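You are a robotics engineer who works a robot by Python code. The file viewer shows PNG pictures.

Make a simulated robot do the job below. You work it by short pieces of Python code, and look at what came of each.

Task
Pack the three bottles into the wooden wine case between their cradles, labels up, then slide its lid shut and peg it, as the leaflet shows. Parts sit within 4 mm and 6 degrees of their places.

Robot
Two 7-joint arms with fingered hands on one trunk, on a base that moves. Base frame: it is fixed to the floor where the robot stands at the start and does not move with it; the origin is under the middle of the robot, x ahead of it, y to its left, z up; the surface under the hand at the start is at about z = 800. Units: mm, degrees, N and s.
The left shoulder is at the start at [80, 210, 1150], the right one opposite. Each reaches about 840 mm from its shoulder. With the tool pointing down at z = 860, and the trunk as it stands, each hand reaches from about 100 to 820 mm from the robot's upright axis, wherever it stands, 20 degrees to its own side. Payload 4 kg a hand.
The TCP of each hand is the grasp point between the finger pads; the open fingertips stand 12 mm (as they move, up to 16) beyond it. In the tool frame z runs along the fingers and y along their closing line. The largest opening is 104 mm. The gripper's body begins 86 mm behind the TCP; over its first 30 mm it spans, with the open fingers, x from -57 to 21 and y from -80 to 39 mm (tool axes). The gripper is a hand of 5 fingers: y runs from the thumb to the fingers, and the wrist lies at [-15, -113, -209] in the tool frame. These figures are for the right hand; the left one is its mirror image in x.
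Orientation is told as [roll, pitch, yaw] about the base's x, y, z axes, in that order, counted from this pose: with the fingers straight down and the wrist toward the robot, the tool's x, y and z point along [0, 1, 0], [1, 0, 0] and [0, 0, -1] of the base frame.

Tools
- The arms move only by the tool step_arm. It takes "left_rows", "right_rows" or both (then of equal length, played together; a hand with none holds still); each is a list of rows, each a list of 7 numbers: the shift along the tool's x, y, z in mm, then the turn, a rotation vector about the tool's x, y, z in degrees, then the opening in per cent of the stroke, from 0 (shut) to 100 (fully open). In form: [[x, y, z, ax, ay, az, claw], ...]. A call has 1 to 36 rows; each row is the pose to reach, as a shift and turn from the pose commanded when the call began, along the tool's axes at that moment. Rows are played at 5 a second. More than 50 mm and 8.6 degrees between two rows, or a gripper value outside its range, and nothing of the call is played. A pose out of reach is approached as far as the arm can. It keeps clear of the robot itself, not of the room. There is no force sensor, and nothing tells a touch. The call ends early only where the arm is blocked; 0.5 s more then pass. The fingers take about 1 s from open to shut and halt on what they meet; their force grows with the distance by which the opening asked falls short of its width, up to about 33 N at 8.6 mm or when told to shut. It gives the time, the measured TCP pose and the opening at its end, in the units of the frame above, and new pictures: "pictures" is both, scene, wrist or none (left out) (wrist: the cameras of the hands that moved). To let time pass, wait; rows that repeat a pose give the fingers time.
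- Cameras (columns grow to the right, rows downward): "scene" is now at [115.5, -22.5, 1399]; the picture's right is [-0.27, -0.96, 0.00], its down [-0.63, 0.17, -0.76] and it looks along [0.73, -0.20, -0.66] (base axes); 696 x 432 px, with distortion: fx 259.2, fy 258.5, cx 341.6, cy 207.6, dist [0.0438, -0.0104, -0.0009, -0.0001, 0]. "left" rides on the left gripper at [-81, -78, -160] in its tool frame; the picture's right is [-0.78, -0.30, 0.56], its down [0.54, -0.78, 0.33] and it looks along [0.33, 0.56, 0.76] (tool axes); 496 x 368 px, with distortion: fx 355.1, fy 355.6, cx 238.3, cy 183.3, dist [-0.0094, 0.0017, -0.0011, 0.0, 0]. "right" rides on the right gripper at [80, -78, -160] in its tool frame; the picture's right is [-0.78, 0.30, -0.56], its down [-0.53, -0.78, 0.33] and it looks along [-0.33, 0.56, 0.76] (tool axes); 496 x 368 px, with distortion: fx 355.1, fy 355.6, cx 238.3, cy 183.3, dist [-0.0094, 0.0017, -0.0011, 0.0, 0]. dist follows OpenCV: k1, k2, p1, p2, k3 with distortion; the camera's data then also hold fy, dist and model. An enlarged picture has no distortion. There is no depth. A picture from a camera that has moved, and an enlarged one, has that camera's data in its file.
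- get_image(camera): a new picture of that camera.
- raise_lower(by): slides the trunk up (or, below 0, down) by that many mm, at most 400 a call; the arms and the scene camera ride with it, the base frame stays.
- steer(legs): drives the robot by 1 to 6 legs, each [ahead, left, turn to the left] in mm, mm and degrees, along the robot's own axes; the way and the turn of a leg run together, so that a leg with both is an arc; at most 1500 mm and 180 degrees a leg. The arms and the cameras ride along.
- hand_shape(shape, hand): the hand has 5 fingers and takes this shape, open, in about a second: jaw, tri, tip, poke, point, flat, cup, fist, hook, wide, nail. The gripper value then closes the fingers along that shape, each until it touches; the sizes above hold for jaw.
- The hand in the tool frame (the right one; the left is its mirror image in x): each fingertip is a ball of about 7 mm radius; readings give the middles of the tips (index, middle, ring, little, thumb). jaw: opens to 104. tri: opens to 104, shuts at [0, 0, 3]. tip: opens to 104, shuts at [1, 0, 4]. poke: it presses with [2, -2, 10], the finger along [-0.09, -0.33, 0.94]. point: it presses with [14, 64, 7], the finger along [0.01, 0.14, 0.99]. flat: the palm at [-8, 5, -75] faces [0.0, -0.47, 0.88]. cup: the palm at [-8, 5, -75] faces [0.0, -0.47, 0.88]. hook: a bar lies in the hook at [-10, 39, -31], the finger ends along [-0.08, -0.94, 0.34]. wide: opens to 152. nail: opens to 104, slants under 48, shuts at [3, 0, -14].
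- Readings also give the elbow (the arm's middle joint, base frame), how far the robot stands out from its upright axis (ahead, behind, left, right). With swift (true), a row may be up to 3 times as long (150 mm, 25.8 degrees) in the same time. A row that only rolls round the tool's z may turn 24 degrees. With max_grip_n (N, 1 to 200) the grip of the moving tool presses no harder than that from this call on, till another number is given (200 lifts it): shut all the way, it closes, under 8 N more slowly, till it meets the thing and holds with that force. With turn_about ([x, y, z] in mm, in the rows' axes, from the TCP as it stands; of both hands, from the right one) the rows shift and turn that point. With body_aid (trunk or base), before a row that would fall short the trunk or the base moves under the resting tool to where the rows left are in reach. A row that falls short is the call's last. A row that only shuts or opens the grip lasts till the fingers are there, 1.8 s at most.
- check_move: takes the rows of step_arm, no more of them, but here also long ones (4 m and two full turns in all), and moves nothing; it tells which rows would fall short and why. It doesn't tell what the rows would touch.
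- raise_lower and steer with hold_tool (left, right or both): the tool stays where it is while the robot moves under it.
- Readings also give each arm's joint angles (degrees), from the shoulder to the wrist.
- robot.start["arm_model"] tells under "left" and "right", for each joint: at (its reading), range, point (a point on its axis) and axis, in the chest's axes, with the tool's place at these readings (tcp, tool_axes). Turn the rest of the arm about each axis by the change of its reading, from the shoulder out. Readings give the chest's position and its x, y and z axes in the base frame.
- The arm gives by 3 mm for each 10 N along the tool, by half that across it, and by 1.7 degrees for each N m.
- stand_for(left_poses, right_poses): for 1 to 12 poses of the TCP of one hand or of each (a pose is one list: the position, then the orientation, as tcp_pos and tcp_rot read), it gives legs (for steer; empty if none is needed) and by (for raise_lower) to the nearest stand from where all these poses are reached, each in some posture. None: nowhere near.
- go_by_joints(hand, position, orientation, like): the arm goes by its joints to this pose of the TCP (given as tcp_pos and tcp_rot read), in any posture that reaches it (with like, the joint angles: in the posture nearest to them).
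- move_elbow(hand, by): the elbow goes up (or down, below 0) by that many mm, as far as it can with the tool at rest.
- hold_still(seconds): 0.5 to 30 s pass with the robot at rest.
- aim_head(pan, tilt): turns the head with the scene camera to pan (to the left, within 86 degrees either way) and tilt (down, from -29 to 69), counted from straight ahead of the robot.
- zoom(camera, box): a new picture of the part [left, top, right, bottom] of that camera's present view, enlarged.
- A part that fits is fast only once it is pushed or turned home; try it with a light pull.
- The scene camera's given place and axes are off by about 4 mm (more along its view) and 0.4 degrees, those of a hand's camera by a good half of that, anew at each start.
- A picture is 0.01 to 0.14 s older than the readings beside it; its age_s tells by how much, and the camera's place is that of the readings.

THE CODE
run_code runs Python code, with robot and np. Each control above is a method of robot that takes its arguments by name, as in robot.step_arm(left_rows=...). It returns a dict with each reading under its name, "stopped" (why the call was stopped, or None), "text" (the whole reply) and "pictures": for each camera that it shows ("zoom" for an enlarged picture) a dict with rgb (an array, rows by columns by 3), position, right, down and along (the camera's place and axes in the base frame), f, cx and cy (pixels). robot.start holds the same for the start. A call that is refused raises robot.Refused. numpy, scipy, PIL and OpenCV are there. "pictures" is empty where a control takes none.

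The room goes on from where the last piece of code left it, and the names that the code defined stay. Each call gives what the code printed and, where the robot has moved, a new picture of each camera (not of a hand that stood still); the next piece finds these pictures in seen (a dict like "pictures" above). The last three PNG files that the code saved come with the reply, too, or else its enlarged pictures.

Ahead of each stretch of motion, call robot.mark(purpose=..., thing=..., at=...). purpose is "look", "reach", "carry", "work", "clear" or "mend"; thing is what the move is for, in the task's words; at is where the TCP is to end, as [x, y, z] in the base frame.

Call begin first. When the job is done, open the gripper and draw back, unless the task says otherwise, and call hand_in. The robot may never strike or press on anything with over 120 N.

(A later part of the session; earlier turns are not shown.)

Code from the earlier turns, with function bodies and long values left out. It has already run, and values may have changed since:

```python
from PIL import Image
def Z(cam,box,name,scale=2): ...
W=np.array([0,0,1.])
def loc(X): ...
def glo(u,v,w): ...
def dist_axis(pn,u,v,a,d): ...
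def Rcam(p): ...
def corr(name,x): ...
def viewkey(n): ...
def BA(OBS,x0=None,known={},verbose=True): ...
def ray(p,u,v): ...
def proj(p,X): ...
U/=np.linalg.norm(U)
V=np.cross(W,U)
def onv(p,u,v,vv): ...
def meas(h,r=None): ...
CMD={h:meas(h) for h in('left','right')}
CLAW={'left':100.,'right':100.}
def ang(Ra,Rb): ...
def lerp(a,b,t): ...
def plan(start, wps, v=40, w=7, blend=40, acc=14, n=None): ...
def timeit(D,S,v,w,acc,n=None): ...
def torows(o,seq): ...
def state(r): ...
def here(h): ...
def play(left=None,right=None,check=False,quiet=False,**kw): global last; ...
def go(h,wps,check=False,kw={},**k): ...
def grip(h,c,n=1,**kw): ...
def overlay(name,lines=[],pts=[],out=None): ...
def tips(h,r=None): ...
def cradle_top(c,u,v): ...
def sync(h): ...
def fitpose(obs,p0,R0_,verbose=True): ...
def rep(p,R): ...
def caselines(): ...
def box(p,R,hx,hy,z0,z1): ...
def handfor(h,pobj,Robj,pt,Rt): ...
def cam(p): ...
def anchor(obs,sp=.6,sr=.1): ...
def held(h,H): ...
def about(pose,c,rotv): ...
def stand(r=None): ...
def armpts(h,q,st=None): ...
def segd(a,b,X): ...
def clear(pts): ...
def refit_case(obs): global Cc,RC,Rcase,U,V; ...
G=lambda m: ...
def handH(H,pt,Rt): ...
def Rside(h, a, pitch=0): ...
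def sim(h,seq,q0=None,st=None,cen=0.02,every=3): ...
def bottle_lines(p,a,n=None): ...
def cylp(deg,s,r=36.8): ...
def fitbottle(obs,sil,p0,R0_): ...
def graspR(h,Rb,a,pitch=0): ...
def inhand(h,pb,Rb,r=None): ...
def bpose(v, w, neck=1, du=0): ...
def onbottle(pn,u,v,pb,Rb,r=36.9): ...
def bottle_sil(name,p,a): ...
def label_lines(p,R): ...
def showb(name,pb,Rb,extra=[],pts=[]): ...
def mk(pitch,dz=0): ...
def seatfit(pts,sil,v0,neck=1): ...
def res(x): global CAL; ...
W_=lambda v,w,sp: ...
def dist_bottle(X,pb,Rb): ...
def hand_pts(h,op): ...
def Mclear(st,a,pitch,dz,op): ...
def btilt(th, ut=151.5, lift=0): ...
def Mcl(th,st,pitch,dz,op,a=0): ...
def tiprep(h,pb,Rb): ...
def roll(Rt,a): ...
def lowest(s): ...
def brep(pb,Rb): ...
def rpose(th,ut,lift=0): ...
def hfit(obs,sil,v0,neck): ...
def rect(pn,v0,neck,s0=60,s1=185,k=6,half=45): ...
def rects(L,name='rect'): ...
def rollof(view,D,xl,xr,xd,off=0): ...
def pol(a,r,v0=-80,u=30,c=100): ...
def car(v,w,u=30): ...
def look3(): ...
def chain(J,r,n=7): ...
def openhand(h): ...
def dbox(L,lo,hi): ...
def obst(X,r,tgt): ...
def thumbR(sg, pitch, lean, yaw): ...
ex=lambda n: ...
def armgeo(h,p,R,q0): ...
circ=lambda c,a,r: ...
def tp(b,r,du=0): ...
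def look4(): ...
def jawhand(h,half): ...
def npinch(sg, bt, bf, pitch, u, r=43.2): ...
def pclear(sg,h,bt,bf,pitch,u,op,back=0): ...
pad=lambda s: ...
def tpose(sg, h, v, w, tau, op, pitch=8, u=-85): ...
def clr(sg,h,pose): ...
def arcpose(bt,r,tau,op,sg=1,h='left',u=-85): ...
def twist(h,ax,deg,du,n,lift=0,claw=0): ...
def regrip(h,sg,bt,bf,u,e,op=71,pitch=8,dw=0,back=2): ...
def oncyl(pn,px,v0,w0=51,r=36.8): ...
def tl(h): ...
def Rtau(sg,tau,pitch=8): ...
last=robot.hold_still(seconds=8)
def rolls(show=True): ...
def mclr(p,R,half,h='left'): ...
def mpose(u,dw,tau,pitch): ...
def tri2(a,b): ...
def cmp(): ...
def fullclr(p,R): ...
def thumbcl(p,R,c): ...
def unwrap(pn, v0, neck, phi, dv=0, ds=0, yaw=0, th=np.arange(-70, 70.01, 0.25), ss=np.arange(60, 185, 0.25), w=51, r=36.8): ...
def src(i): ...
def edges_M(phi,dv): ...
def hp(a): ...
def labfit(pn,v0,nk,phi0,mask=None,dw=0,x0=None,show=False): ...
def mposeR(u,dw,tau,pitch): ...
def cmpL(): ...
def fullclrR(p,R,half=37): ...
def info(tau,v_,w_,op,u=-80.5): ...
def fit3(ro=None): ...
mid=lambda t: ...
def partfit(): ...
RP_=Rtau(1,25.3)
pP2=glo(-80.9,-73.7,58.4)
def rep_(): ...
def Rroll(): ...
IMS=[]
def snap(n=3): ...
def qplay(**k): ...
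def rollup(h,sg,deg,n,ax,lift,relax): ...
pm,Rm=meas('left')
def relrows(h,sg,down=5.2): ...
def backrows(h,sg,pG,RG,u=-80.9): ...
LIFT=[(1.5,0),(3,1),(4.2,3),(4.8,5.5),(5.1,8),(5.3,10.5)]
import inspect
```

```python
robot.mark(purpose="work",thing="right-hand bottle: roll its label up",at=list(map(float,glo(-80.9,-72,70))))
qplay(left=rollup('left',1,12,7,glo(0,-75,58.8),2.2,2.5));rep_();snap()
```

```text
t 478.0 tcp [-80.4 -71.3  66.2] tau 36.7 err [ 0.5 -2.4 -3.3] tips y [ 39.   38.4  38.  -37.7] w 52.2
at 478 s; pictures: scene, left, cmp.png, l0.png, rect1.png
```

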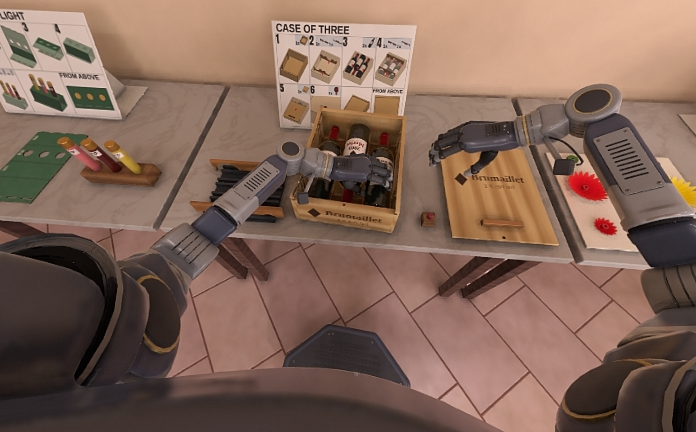

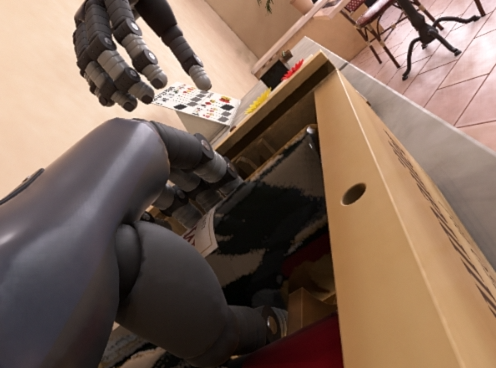

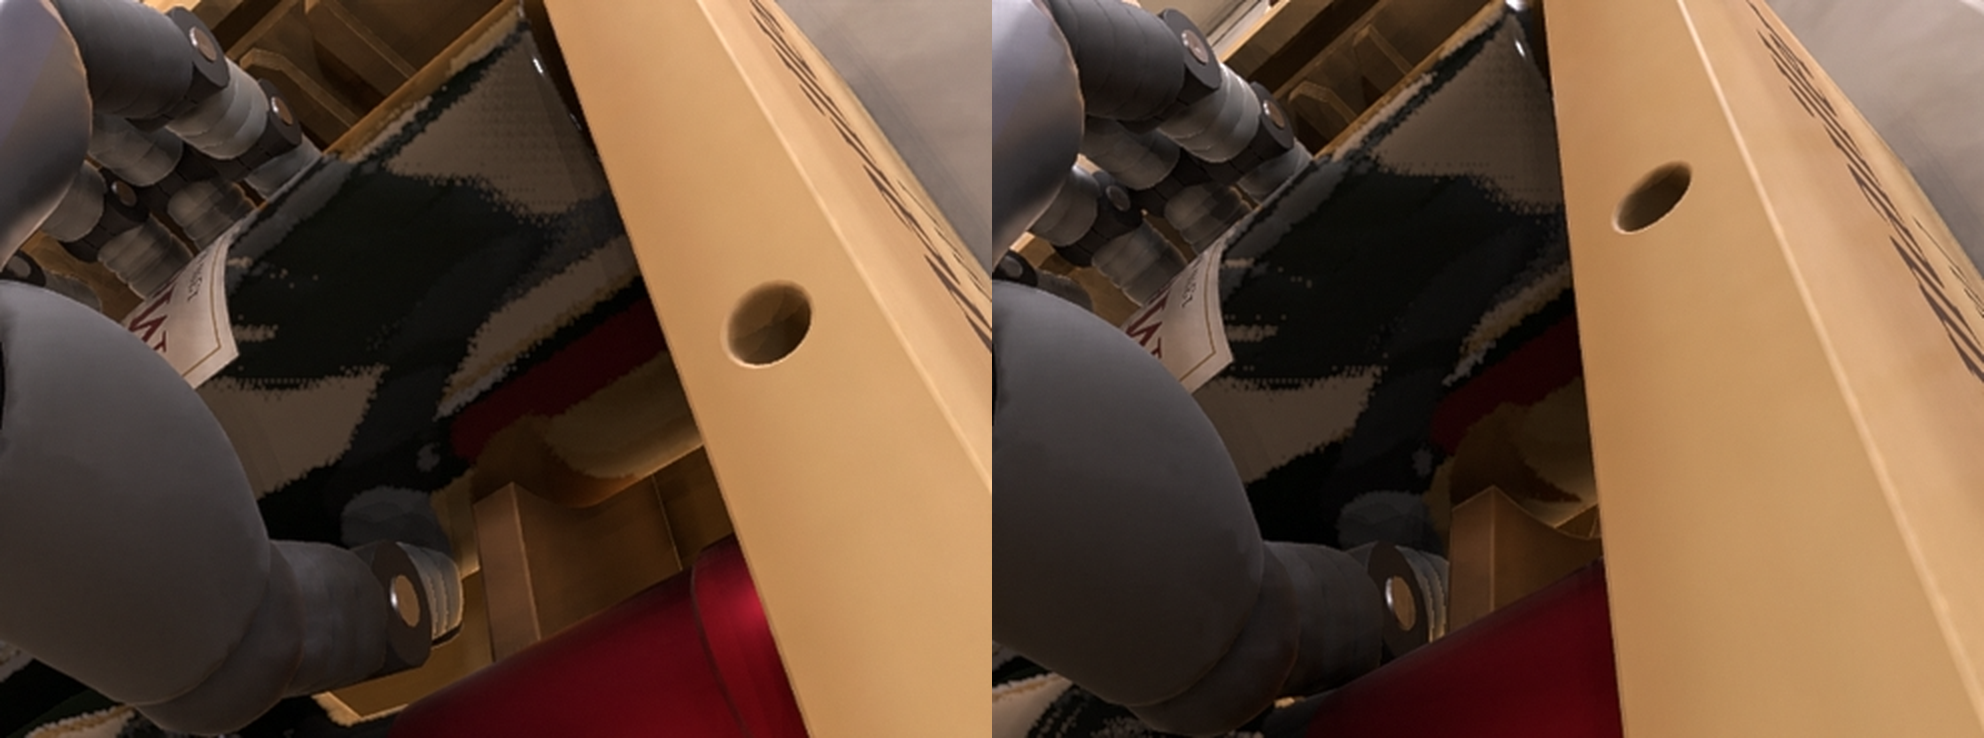

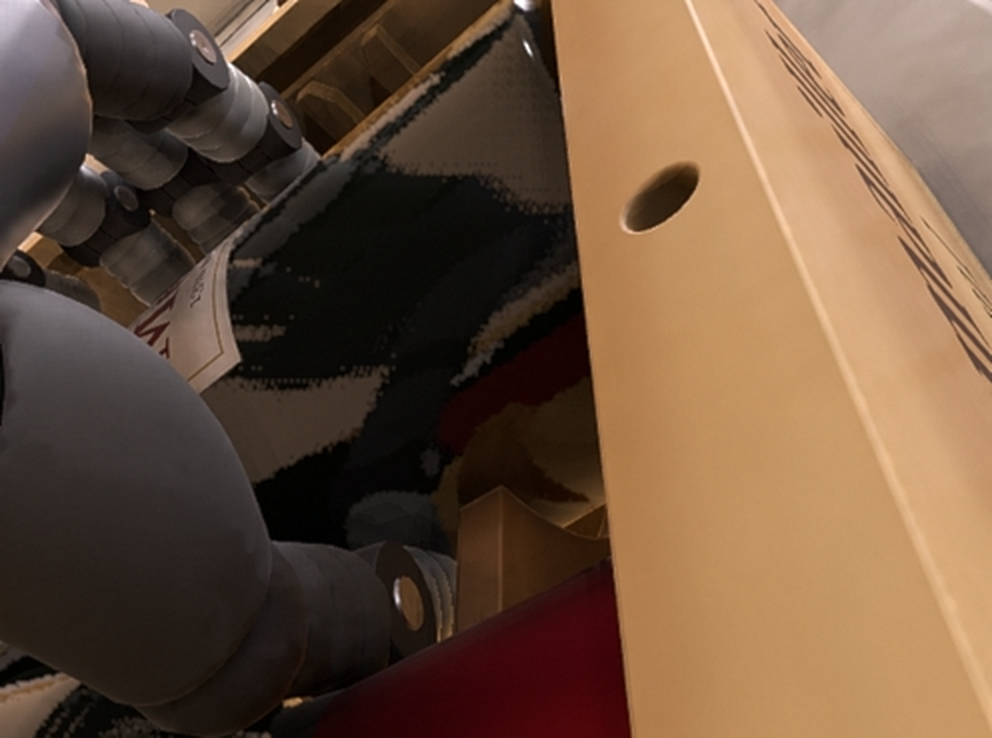

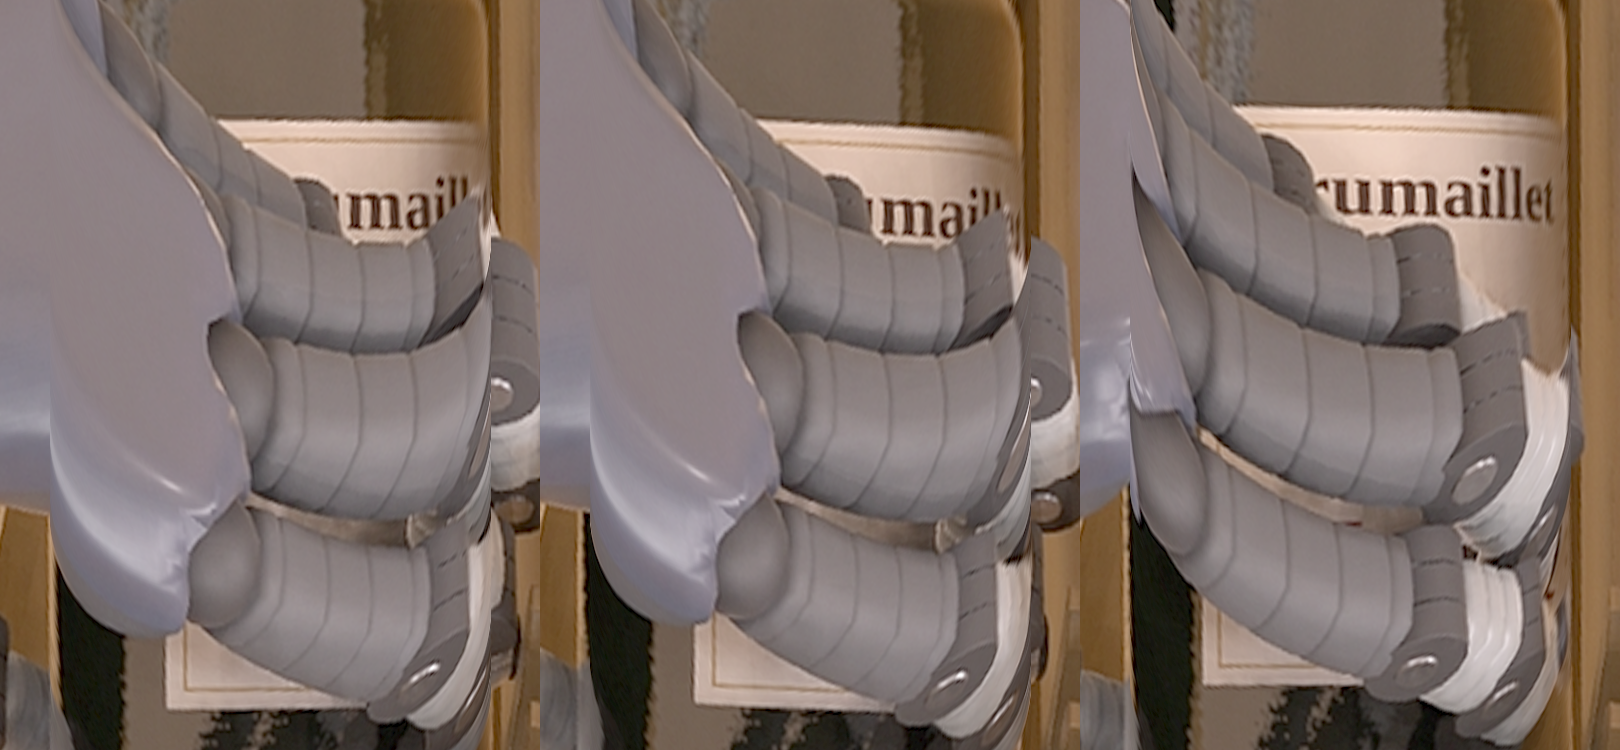

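```python
robot.mark(purpose="work",thing="right-hand bottle: roll its label up",at=list(map(float,pP2)))
qplay(left=relrows('left',1)+backrows('left',1,pP2,RP_)+[(pP2,RP_,0)]*4);rep_();snap()
```

```text
t 481.0 tcp [-78.7 -72.4  58.2] tau 25.5 err [ 2.2  1.3 -0.2] tips y [ 41.3  40.6  39.1 -36.8] w 54.9
at 481 s; pictures: scene, left, cmp.png, l0.png, rect1.png
```

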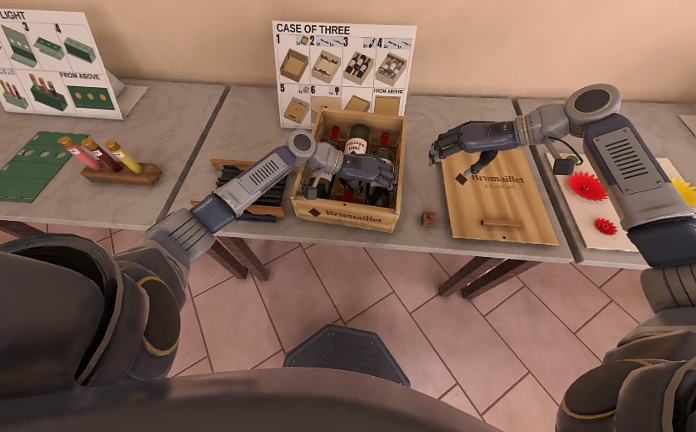

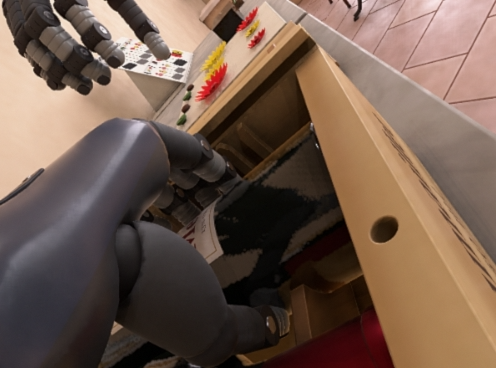

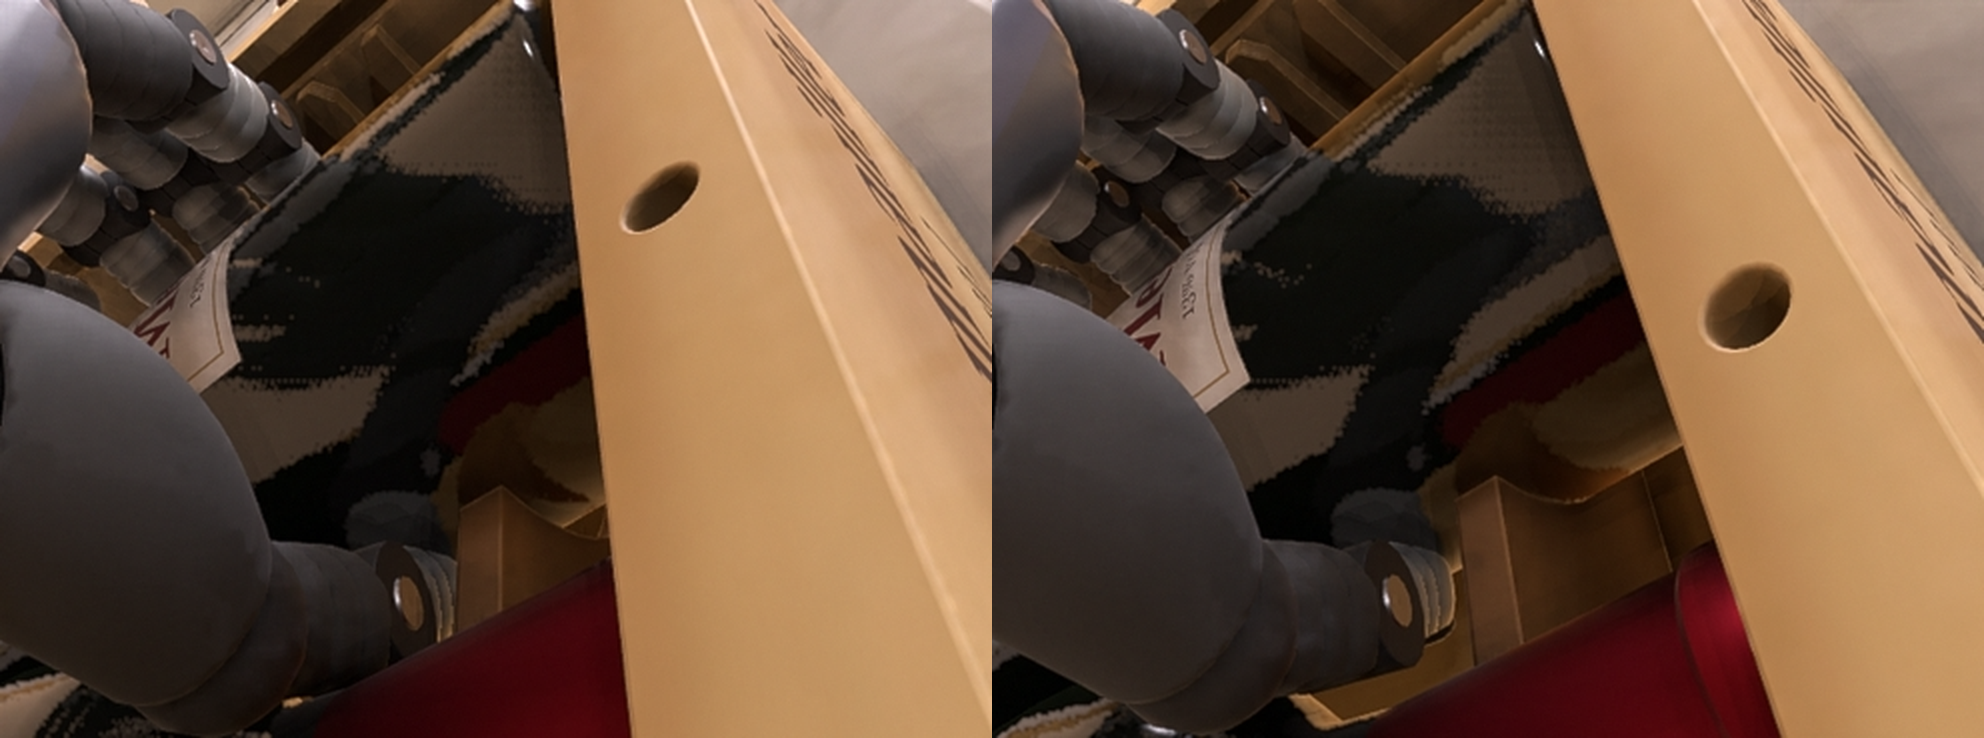

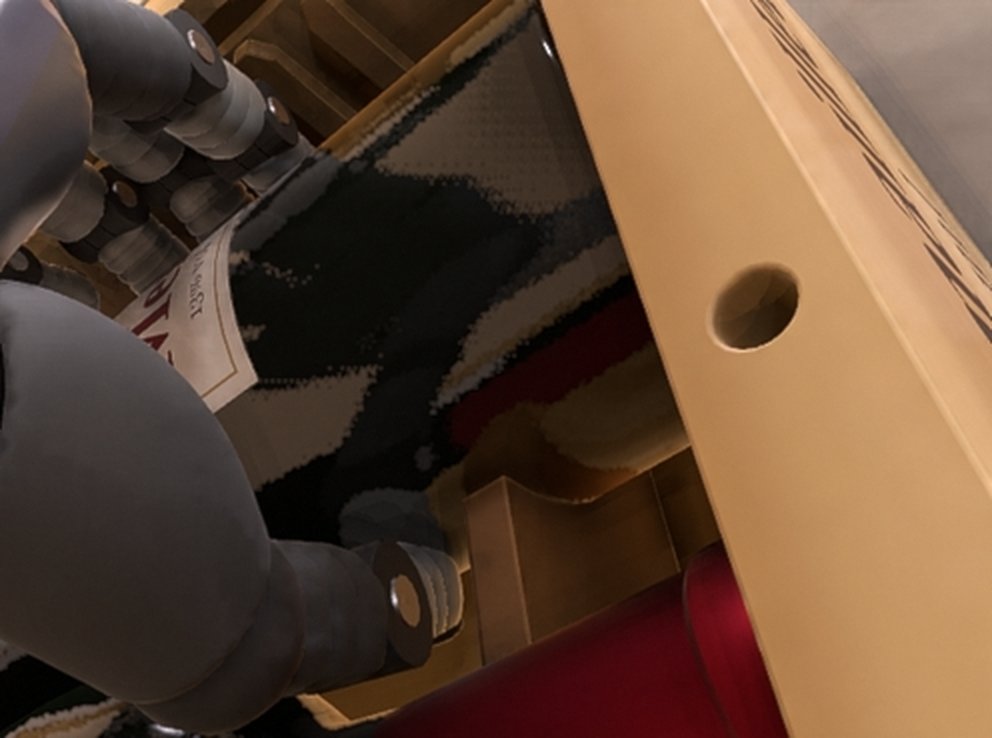

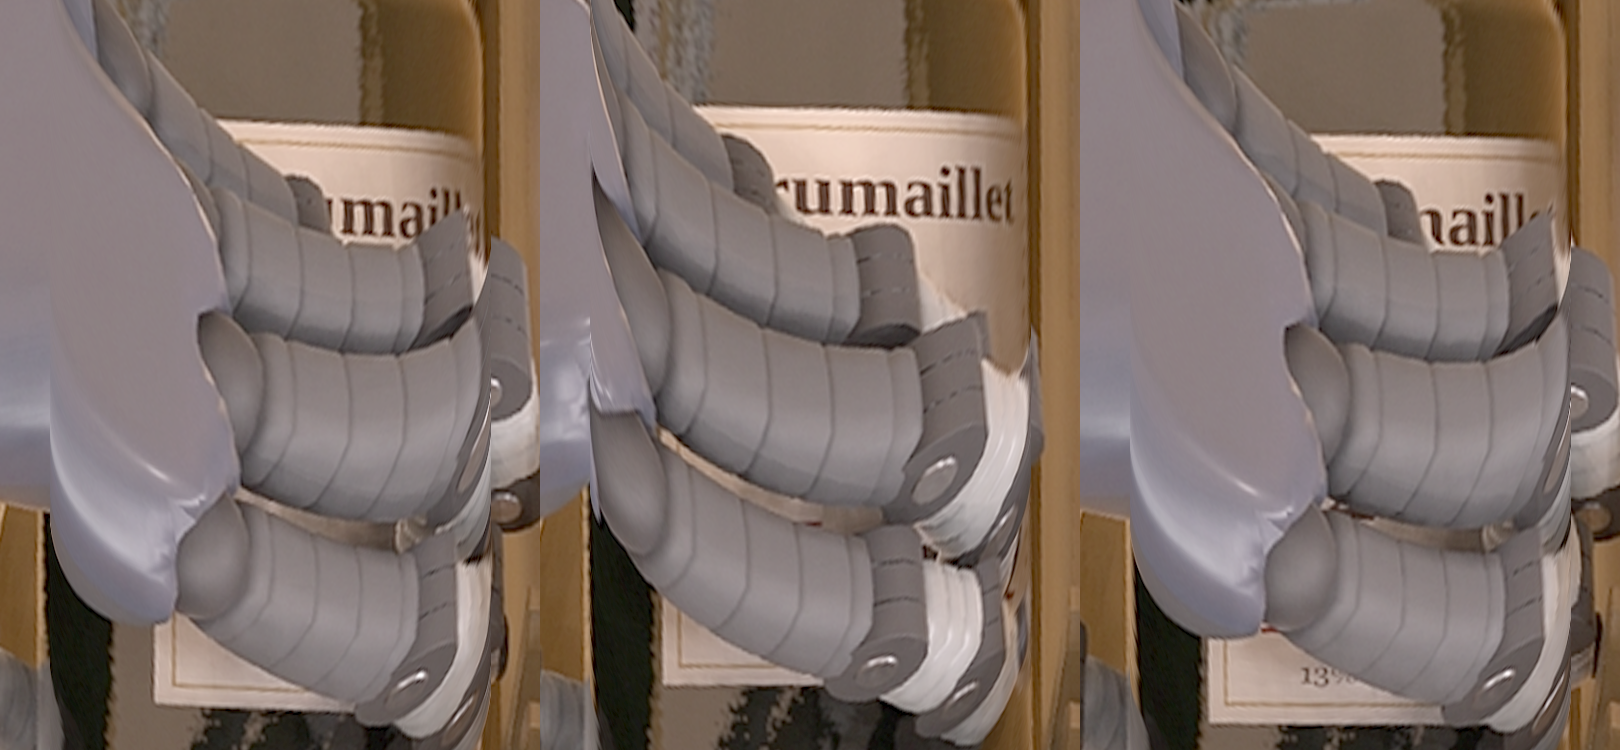

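```python
robot.mark(purpose="work",thing="right-hand bottle: roll its label up",at=list(map(float,glo(-80.9,-72,70))))
qplay(left=[(pP2+V*a+W*b,RP_,0) for a,b in LIFT]);rep_()
qplay(left=rollup('left',1,12,7,glo(0,-75,58.8),2.2,2.5));rep_();snap()
```

```text
t 482.5 tcp [-79.4 -69.7  61.5] tau 25.0 err [ 1.5 -1.3 -7.4] tips y [ 41.3  40.6  38.5 -36.8] w 53.6
t 484.2 tcp [-81.1 -69.8  63.6] tau 36.5 err [-0.2 -0.8 -5.9] tips y [ 40.3  39.1  37.2 -36.8] w 52.5
at 484 s; pictures: scene, left, cmp.png, l0.png, rect1.png
```

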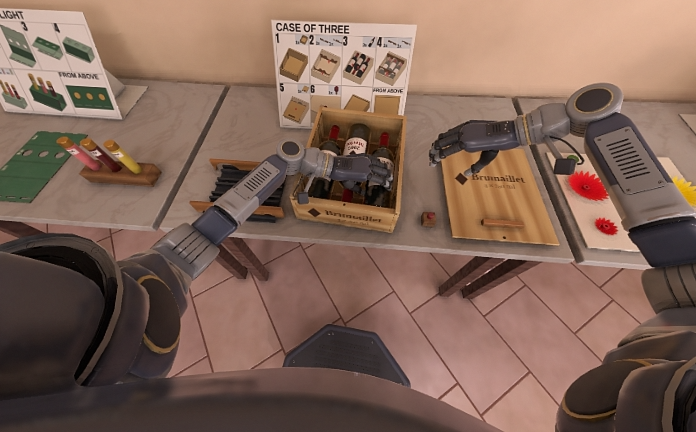

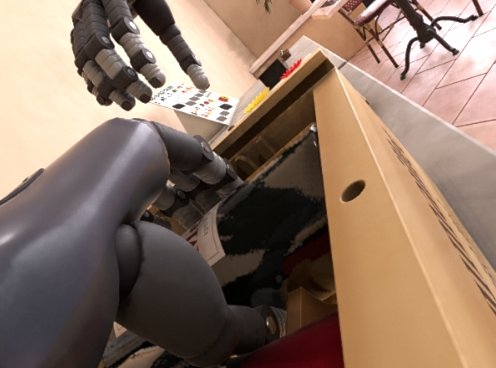

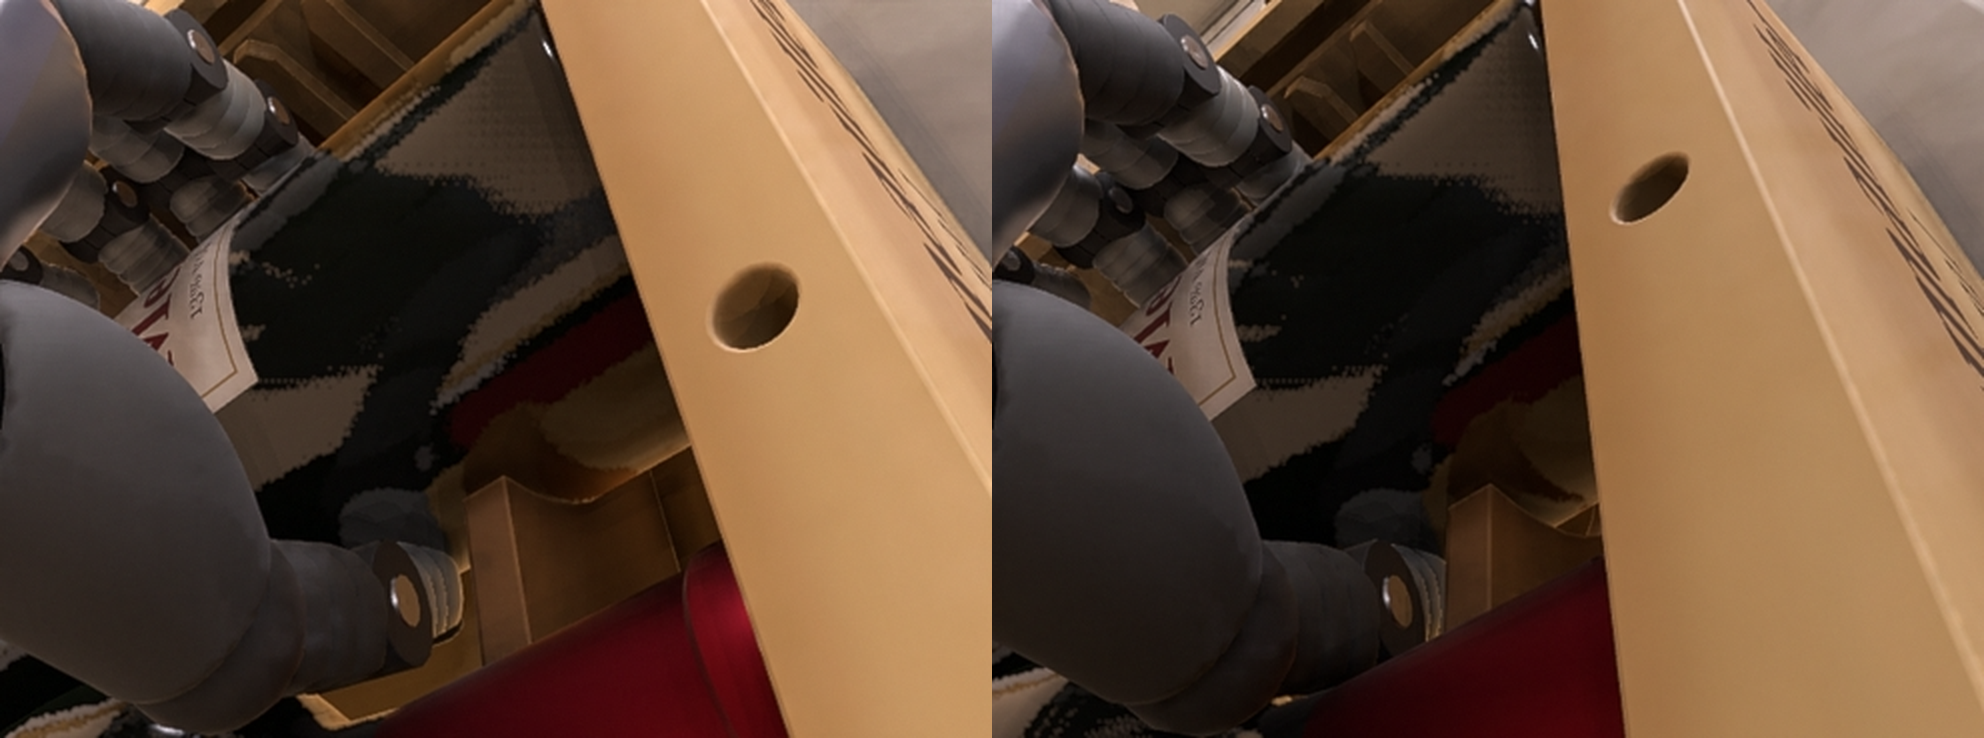

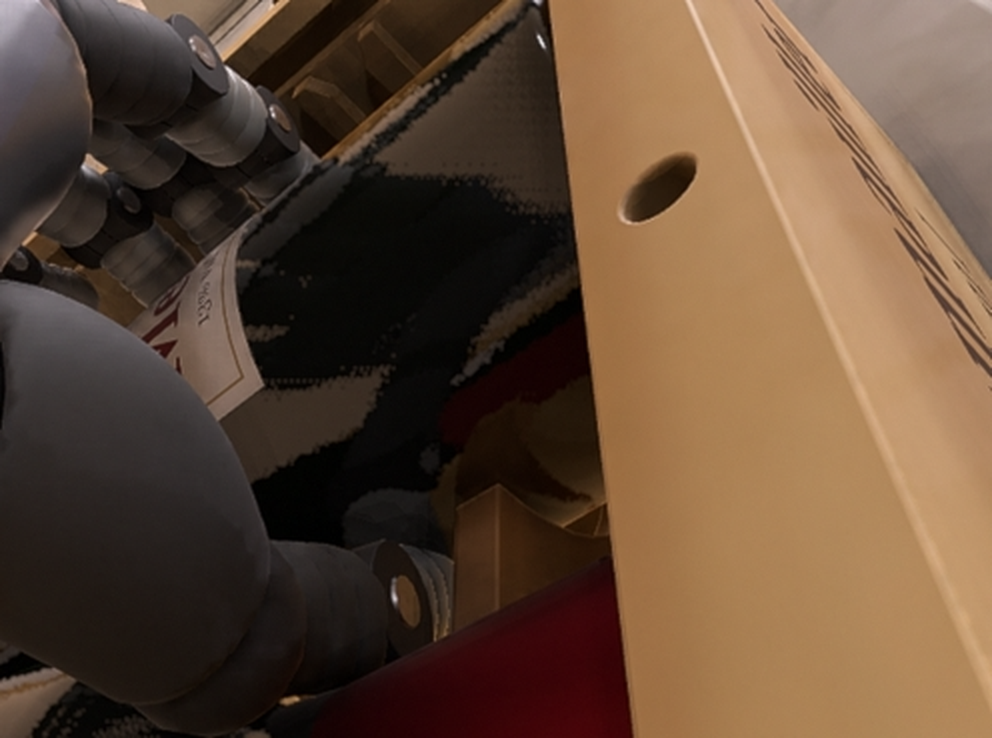

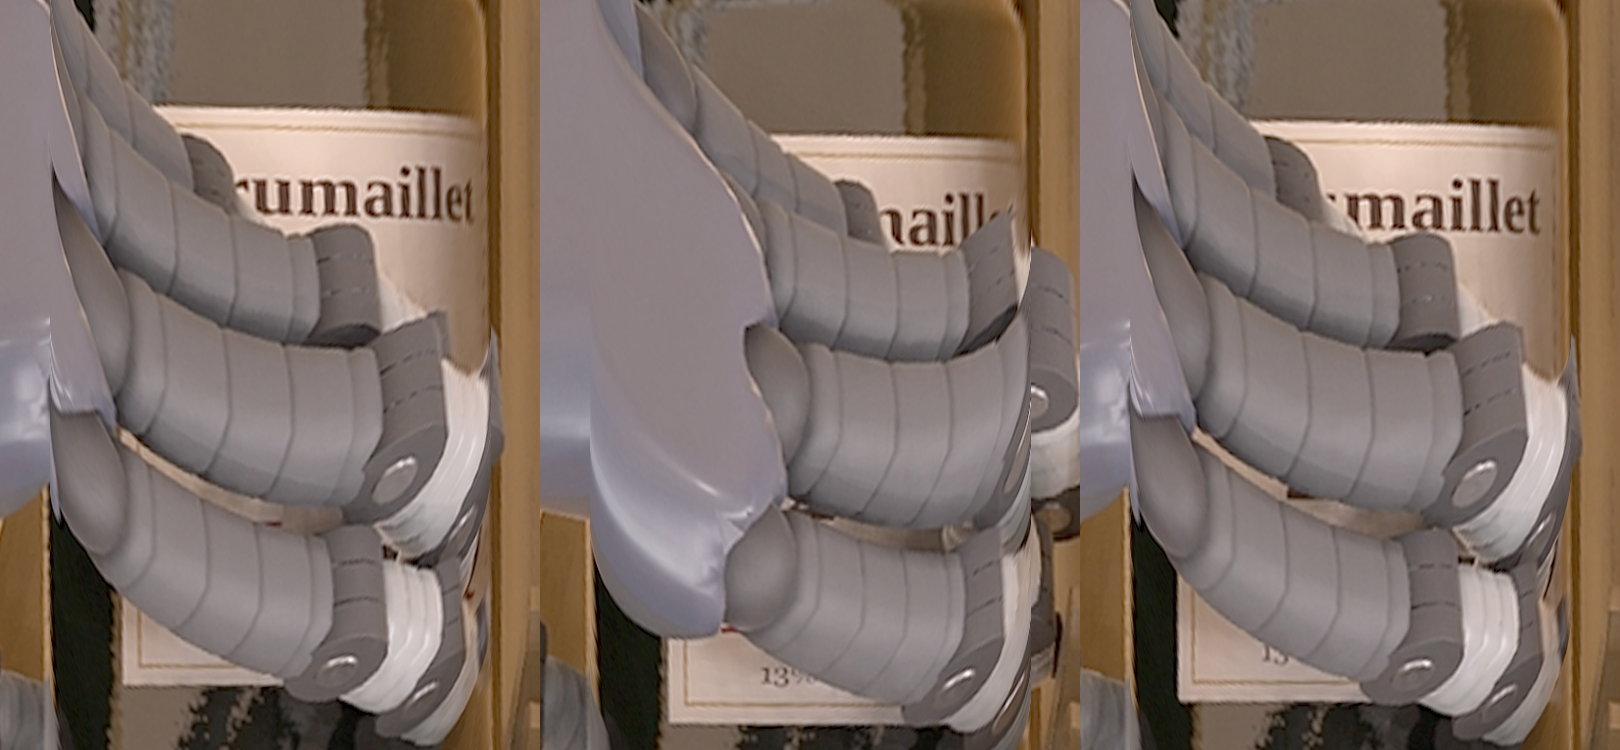

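```python
pm,Rm=meas('left')
for d in (0,2,4,6,7):
    p,R=about((pm,Rm),glo(0,-75,56),-U*d)
    print(d,loc(p).round(1),fullclr(p,R), clr(1,'left',(p-W*3+R[:,1]*4,R,72)))
print(last['left_joints'] if 'left_joints' in last else last.keys())
rows=rollup('left',1,6.5,4,glo(0,-75,58.8),0,0)
play(left=rows,check=True)
```

```text
0 [-81.1 -69.8  63.6] {'M': [0.1, 27.3, 85.6], 'L': 20, 'front': 18, 'side': 3} {'M': -2.2, 'wall': 4.3, 'thumbR': 0.5, 'fingR': 3.0, 'crad': 6, 'other': 19}
2 [-81.1 -69.5  63.4] {'M': [-1.6, 24.9, 83.8], 'L': 14, 'front': 13, 'side': -4} {'M': -3.6, 'wall': 5.5, 'thumbR': 0.4, 'fingR': 3.1, 'crad': 6, 'other': 14}
4 [-81.1 -69.3  63.2] {'M': [-3.3, 22.5, 82.0], 'L': 9, 'front': 8, 'side': -10} {'M': -5.2, 'wall': 6.7, 'thumbR': 0.2, 'fingR': 3.3, 'crad': 5, 'other': 9}
6 [-81.1 -69.   63. ] {'M': [-5.1, 20.1, 80.3], 'L': 3, 'front': 3, 'side': -17} {'M': -6.7, 'wall': 8.0, 'thumbR': 0.1, 'fingR': 3.5, 'crad': 5, 'other': 3}
7 [-81.1 -68.9  62.9] {'M': [-6.0, 19.0, 79.5], 'L': 1, 'front': 0, 'side': -21} {'M': -7.6, 'wall': 8.6, 'thumbR': 0.0, 'fingR': 3.6, 'crad': 4, 'other': 1}
dict_keys(['stopped', 'text', 'time', 'left_tcp_pos', 'left_tcp_rot', 'left_width', 'left_shape', 'left_fingertips', 'left_joint angles', 'left_elbow', 'right_tcp_pos', 'right_tcp_rot', 'right_width', 'right_shape', 'right_fingertips', 'right_joint angles', 'right_elbow', "left joints allow a turn about the tool's z of", 'trunk travel left (down, up)', 'robot x, y, heading', 'stands out', 'chest position', 'chest axes', 'head pan, tilt', 'pictures'])
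4 rows; every row is in reach
left fingertips at the last pose, as now bent (base frame): [[602.0, -259.0, 892.0], [618.0, -260.0, 893.0], [634.0, -258.0, 896.0], [649.0, -251.0, 906.0], [619.0, -205.0, 840.0]]
at 484 s; pictures: scene
```

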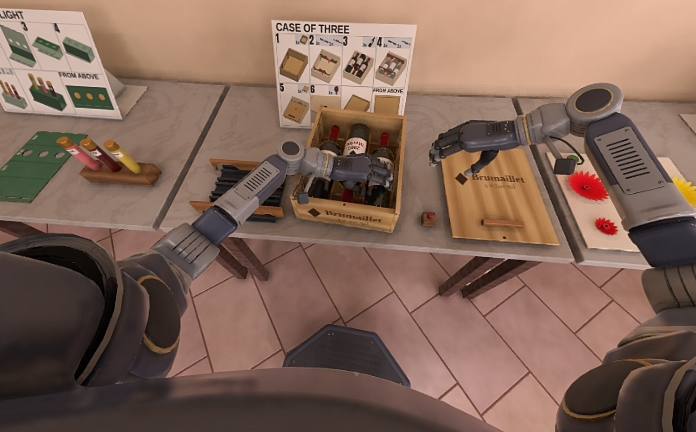

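```python
robot.mark(purpose="work",thing="right-hand bottle: roll its label up",at=list(map(float,pP2)))
qplay(left=relrows('left',1)+backrows('left',1,pP2,RP_)+[(pP2,RP_,0)]*4);rep_();snap()
```

```text
t 487.3 tcp [-79.4 -73.6  58.2] tau 25.5 err [ 1.5  0.1 -0.2] tips y [ 41.5  40.6  39.2 -36.7] w 56.3
at 487 s; pictures: scene, left, cmp.png, l0.png, rect1.png
```

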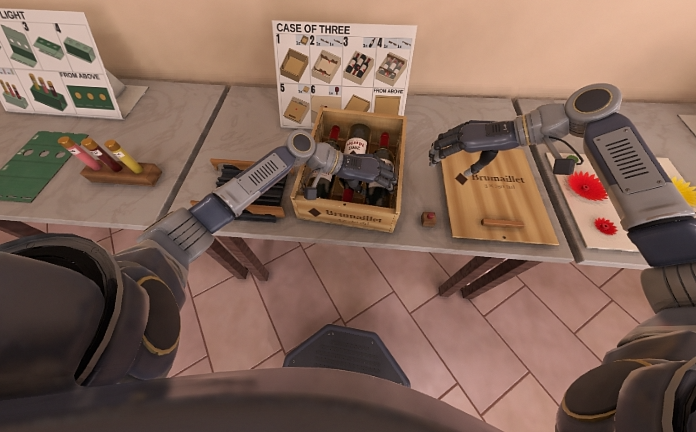

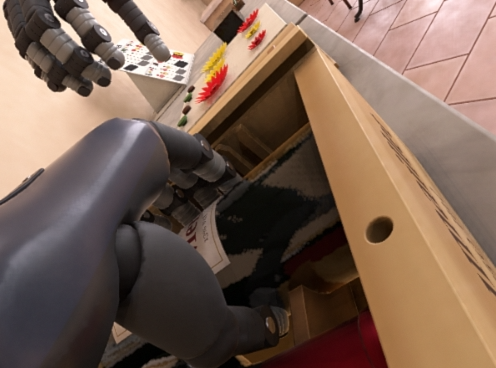

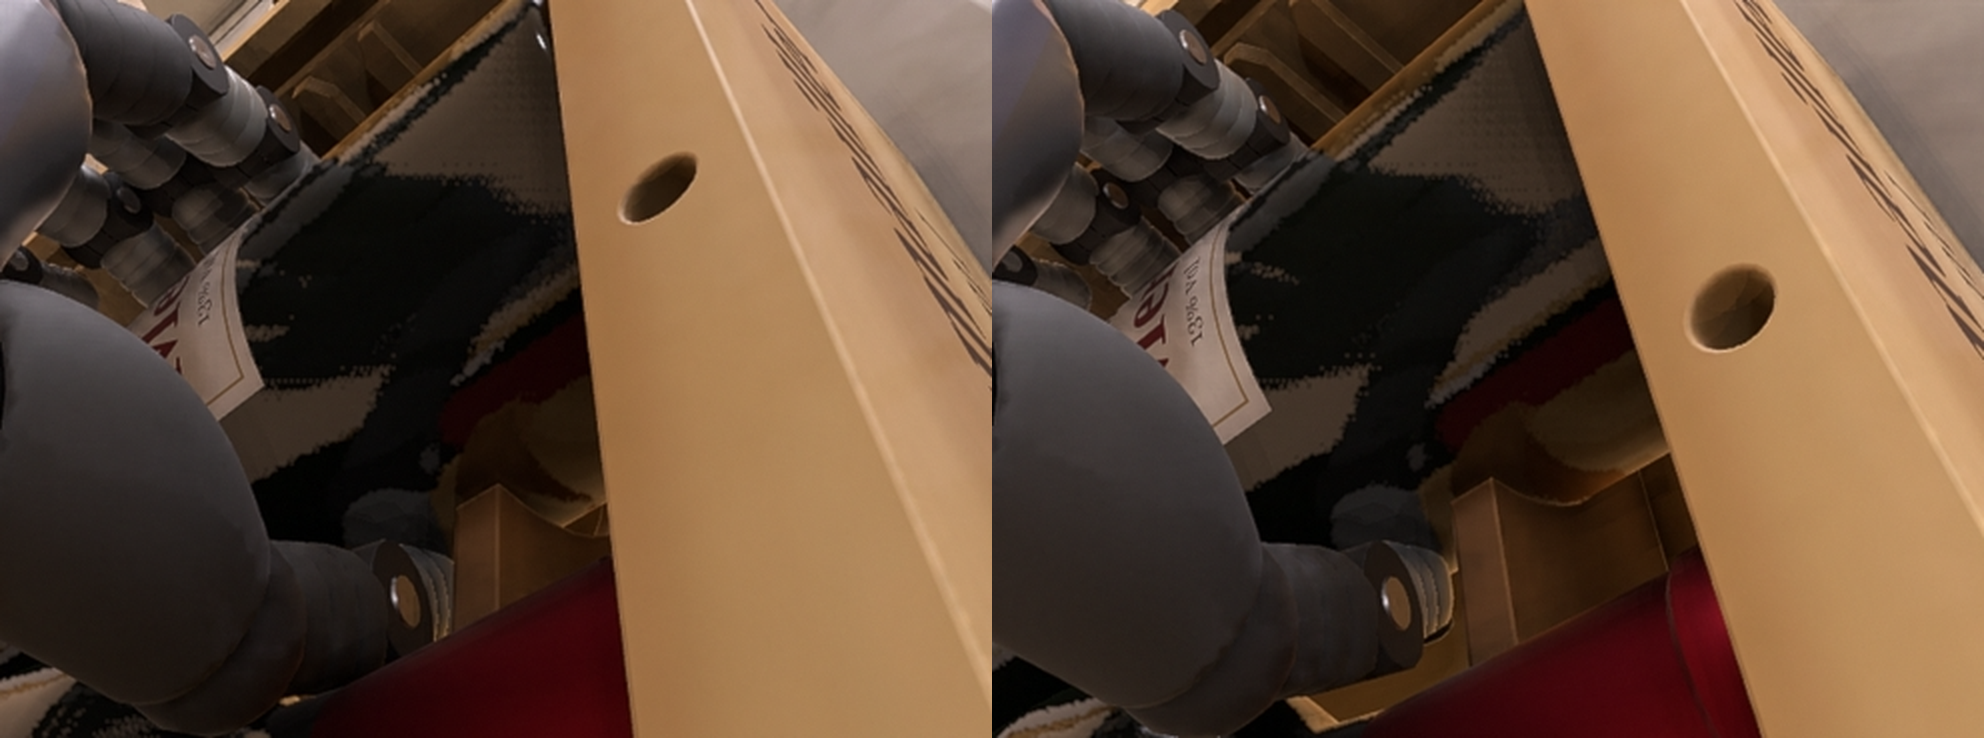

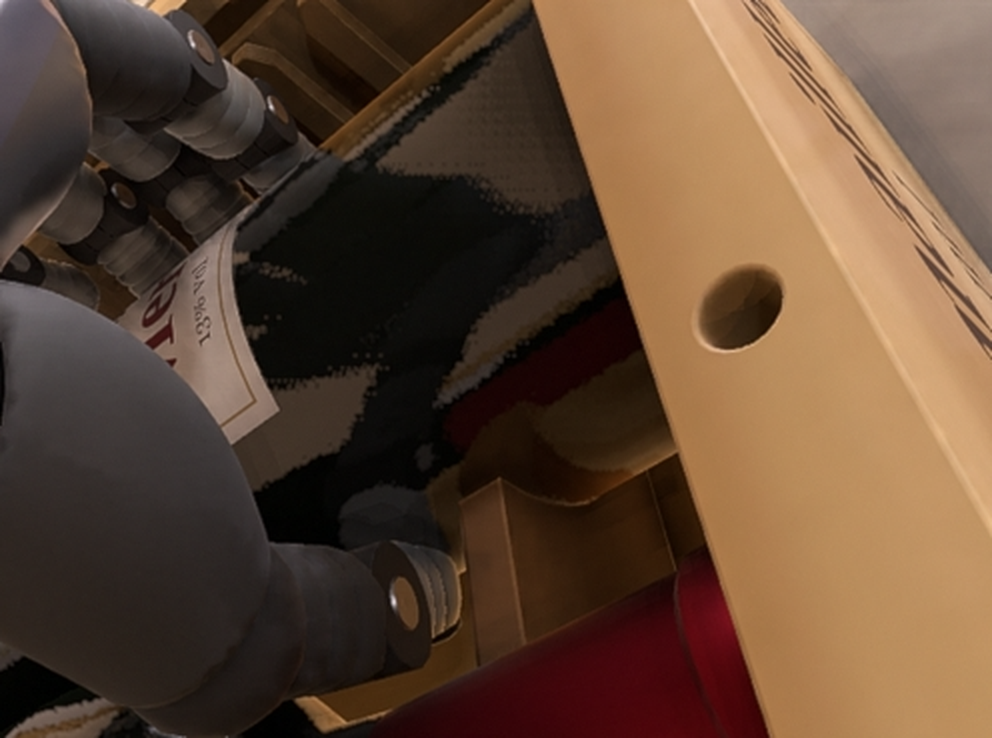

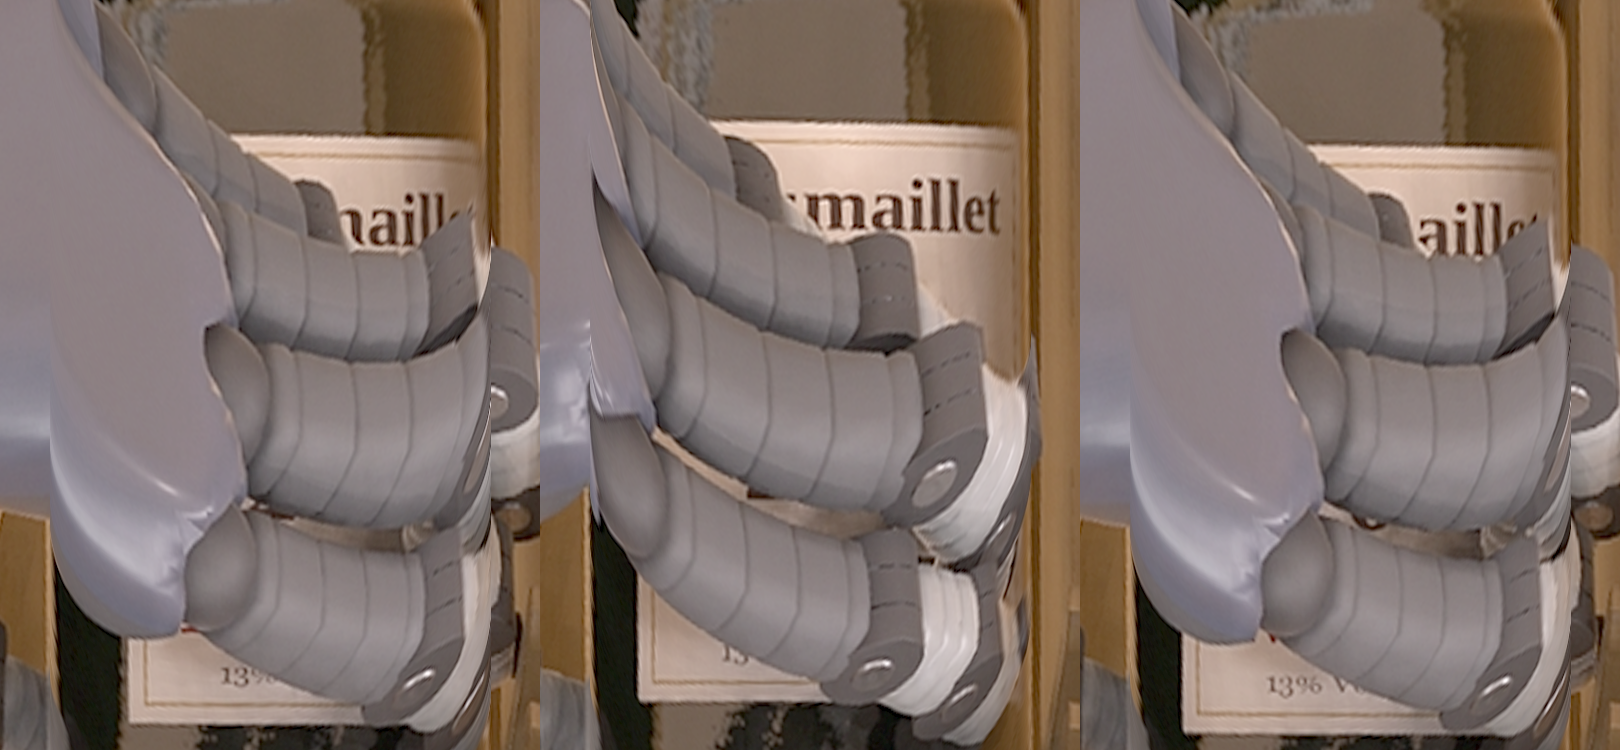

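```python
print(len(IMS))
Image.fromarray(np.hstack([IMS[i][::2,::2] for i in range(len(IMS))][-14:-7])).save('a.png')
Image.fromarray(np.hstack([IMS[i][::2,::2] for i in range(len(IMS))][-7:])).save('b.png')
```

```text
10
at 487 s; pictures: a.png, b.png
```

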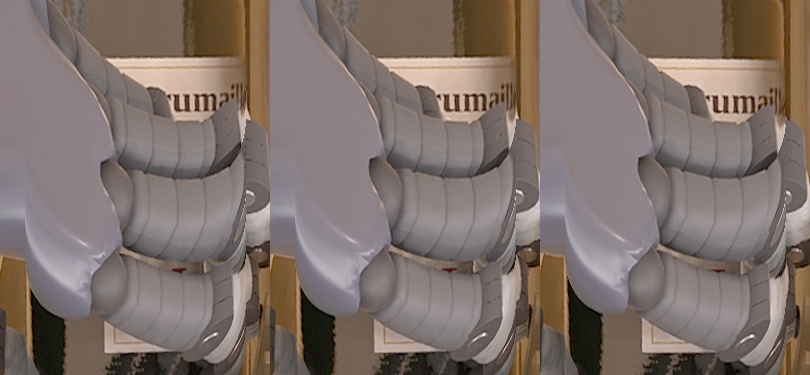

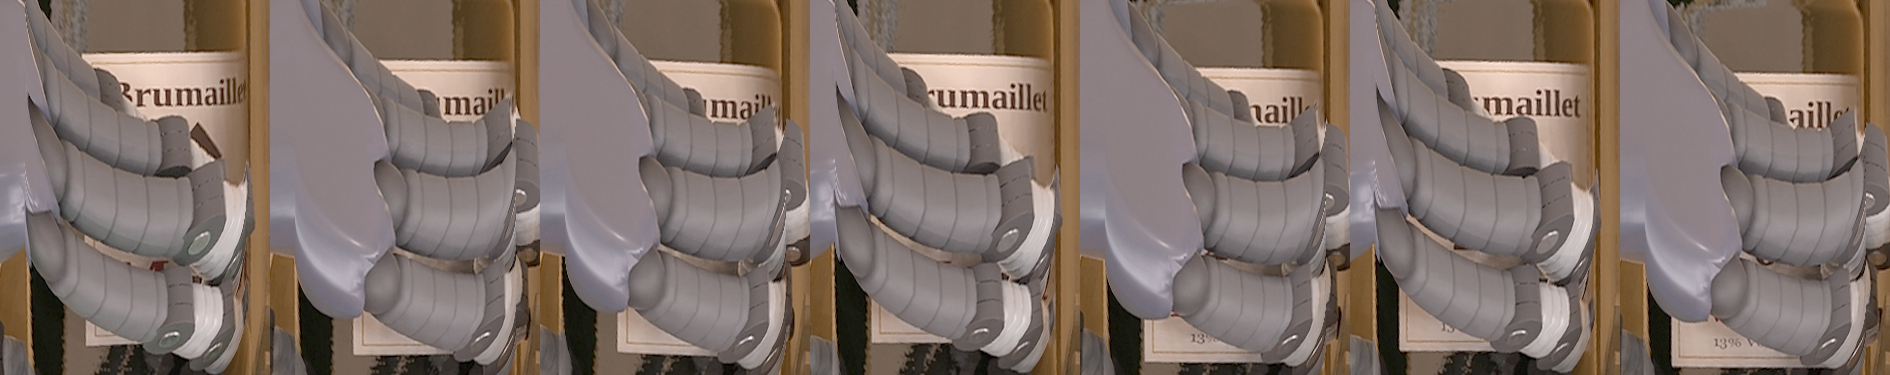

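```python
partfit()
imL,va,D=rect('s2',80,1);imR,va,D=rect('s4',-80,1)
Image.fromarray(np.hstack([(255*(x/255.)**.6).astype('uint8') for x in (imL,imR)])).save('a.png')
Z('scene',[300,105,410,235],'s0')
```

```text
487.3 [((array([ 5.73,  1.25, -0.09,  0.3 ]), 0.266), 158321), ((array([ 4.76,  1.32, -0.38, -0.19]), 0.354), 97744)]
at 487 s; pictures: s3.png, a.png, s0.png
```

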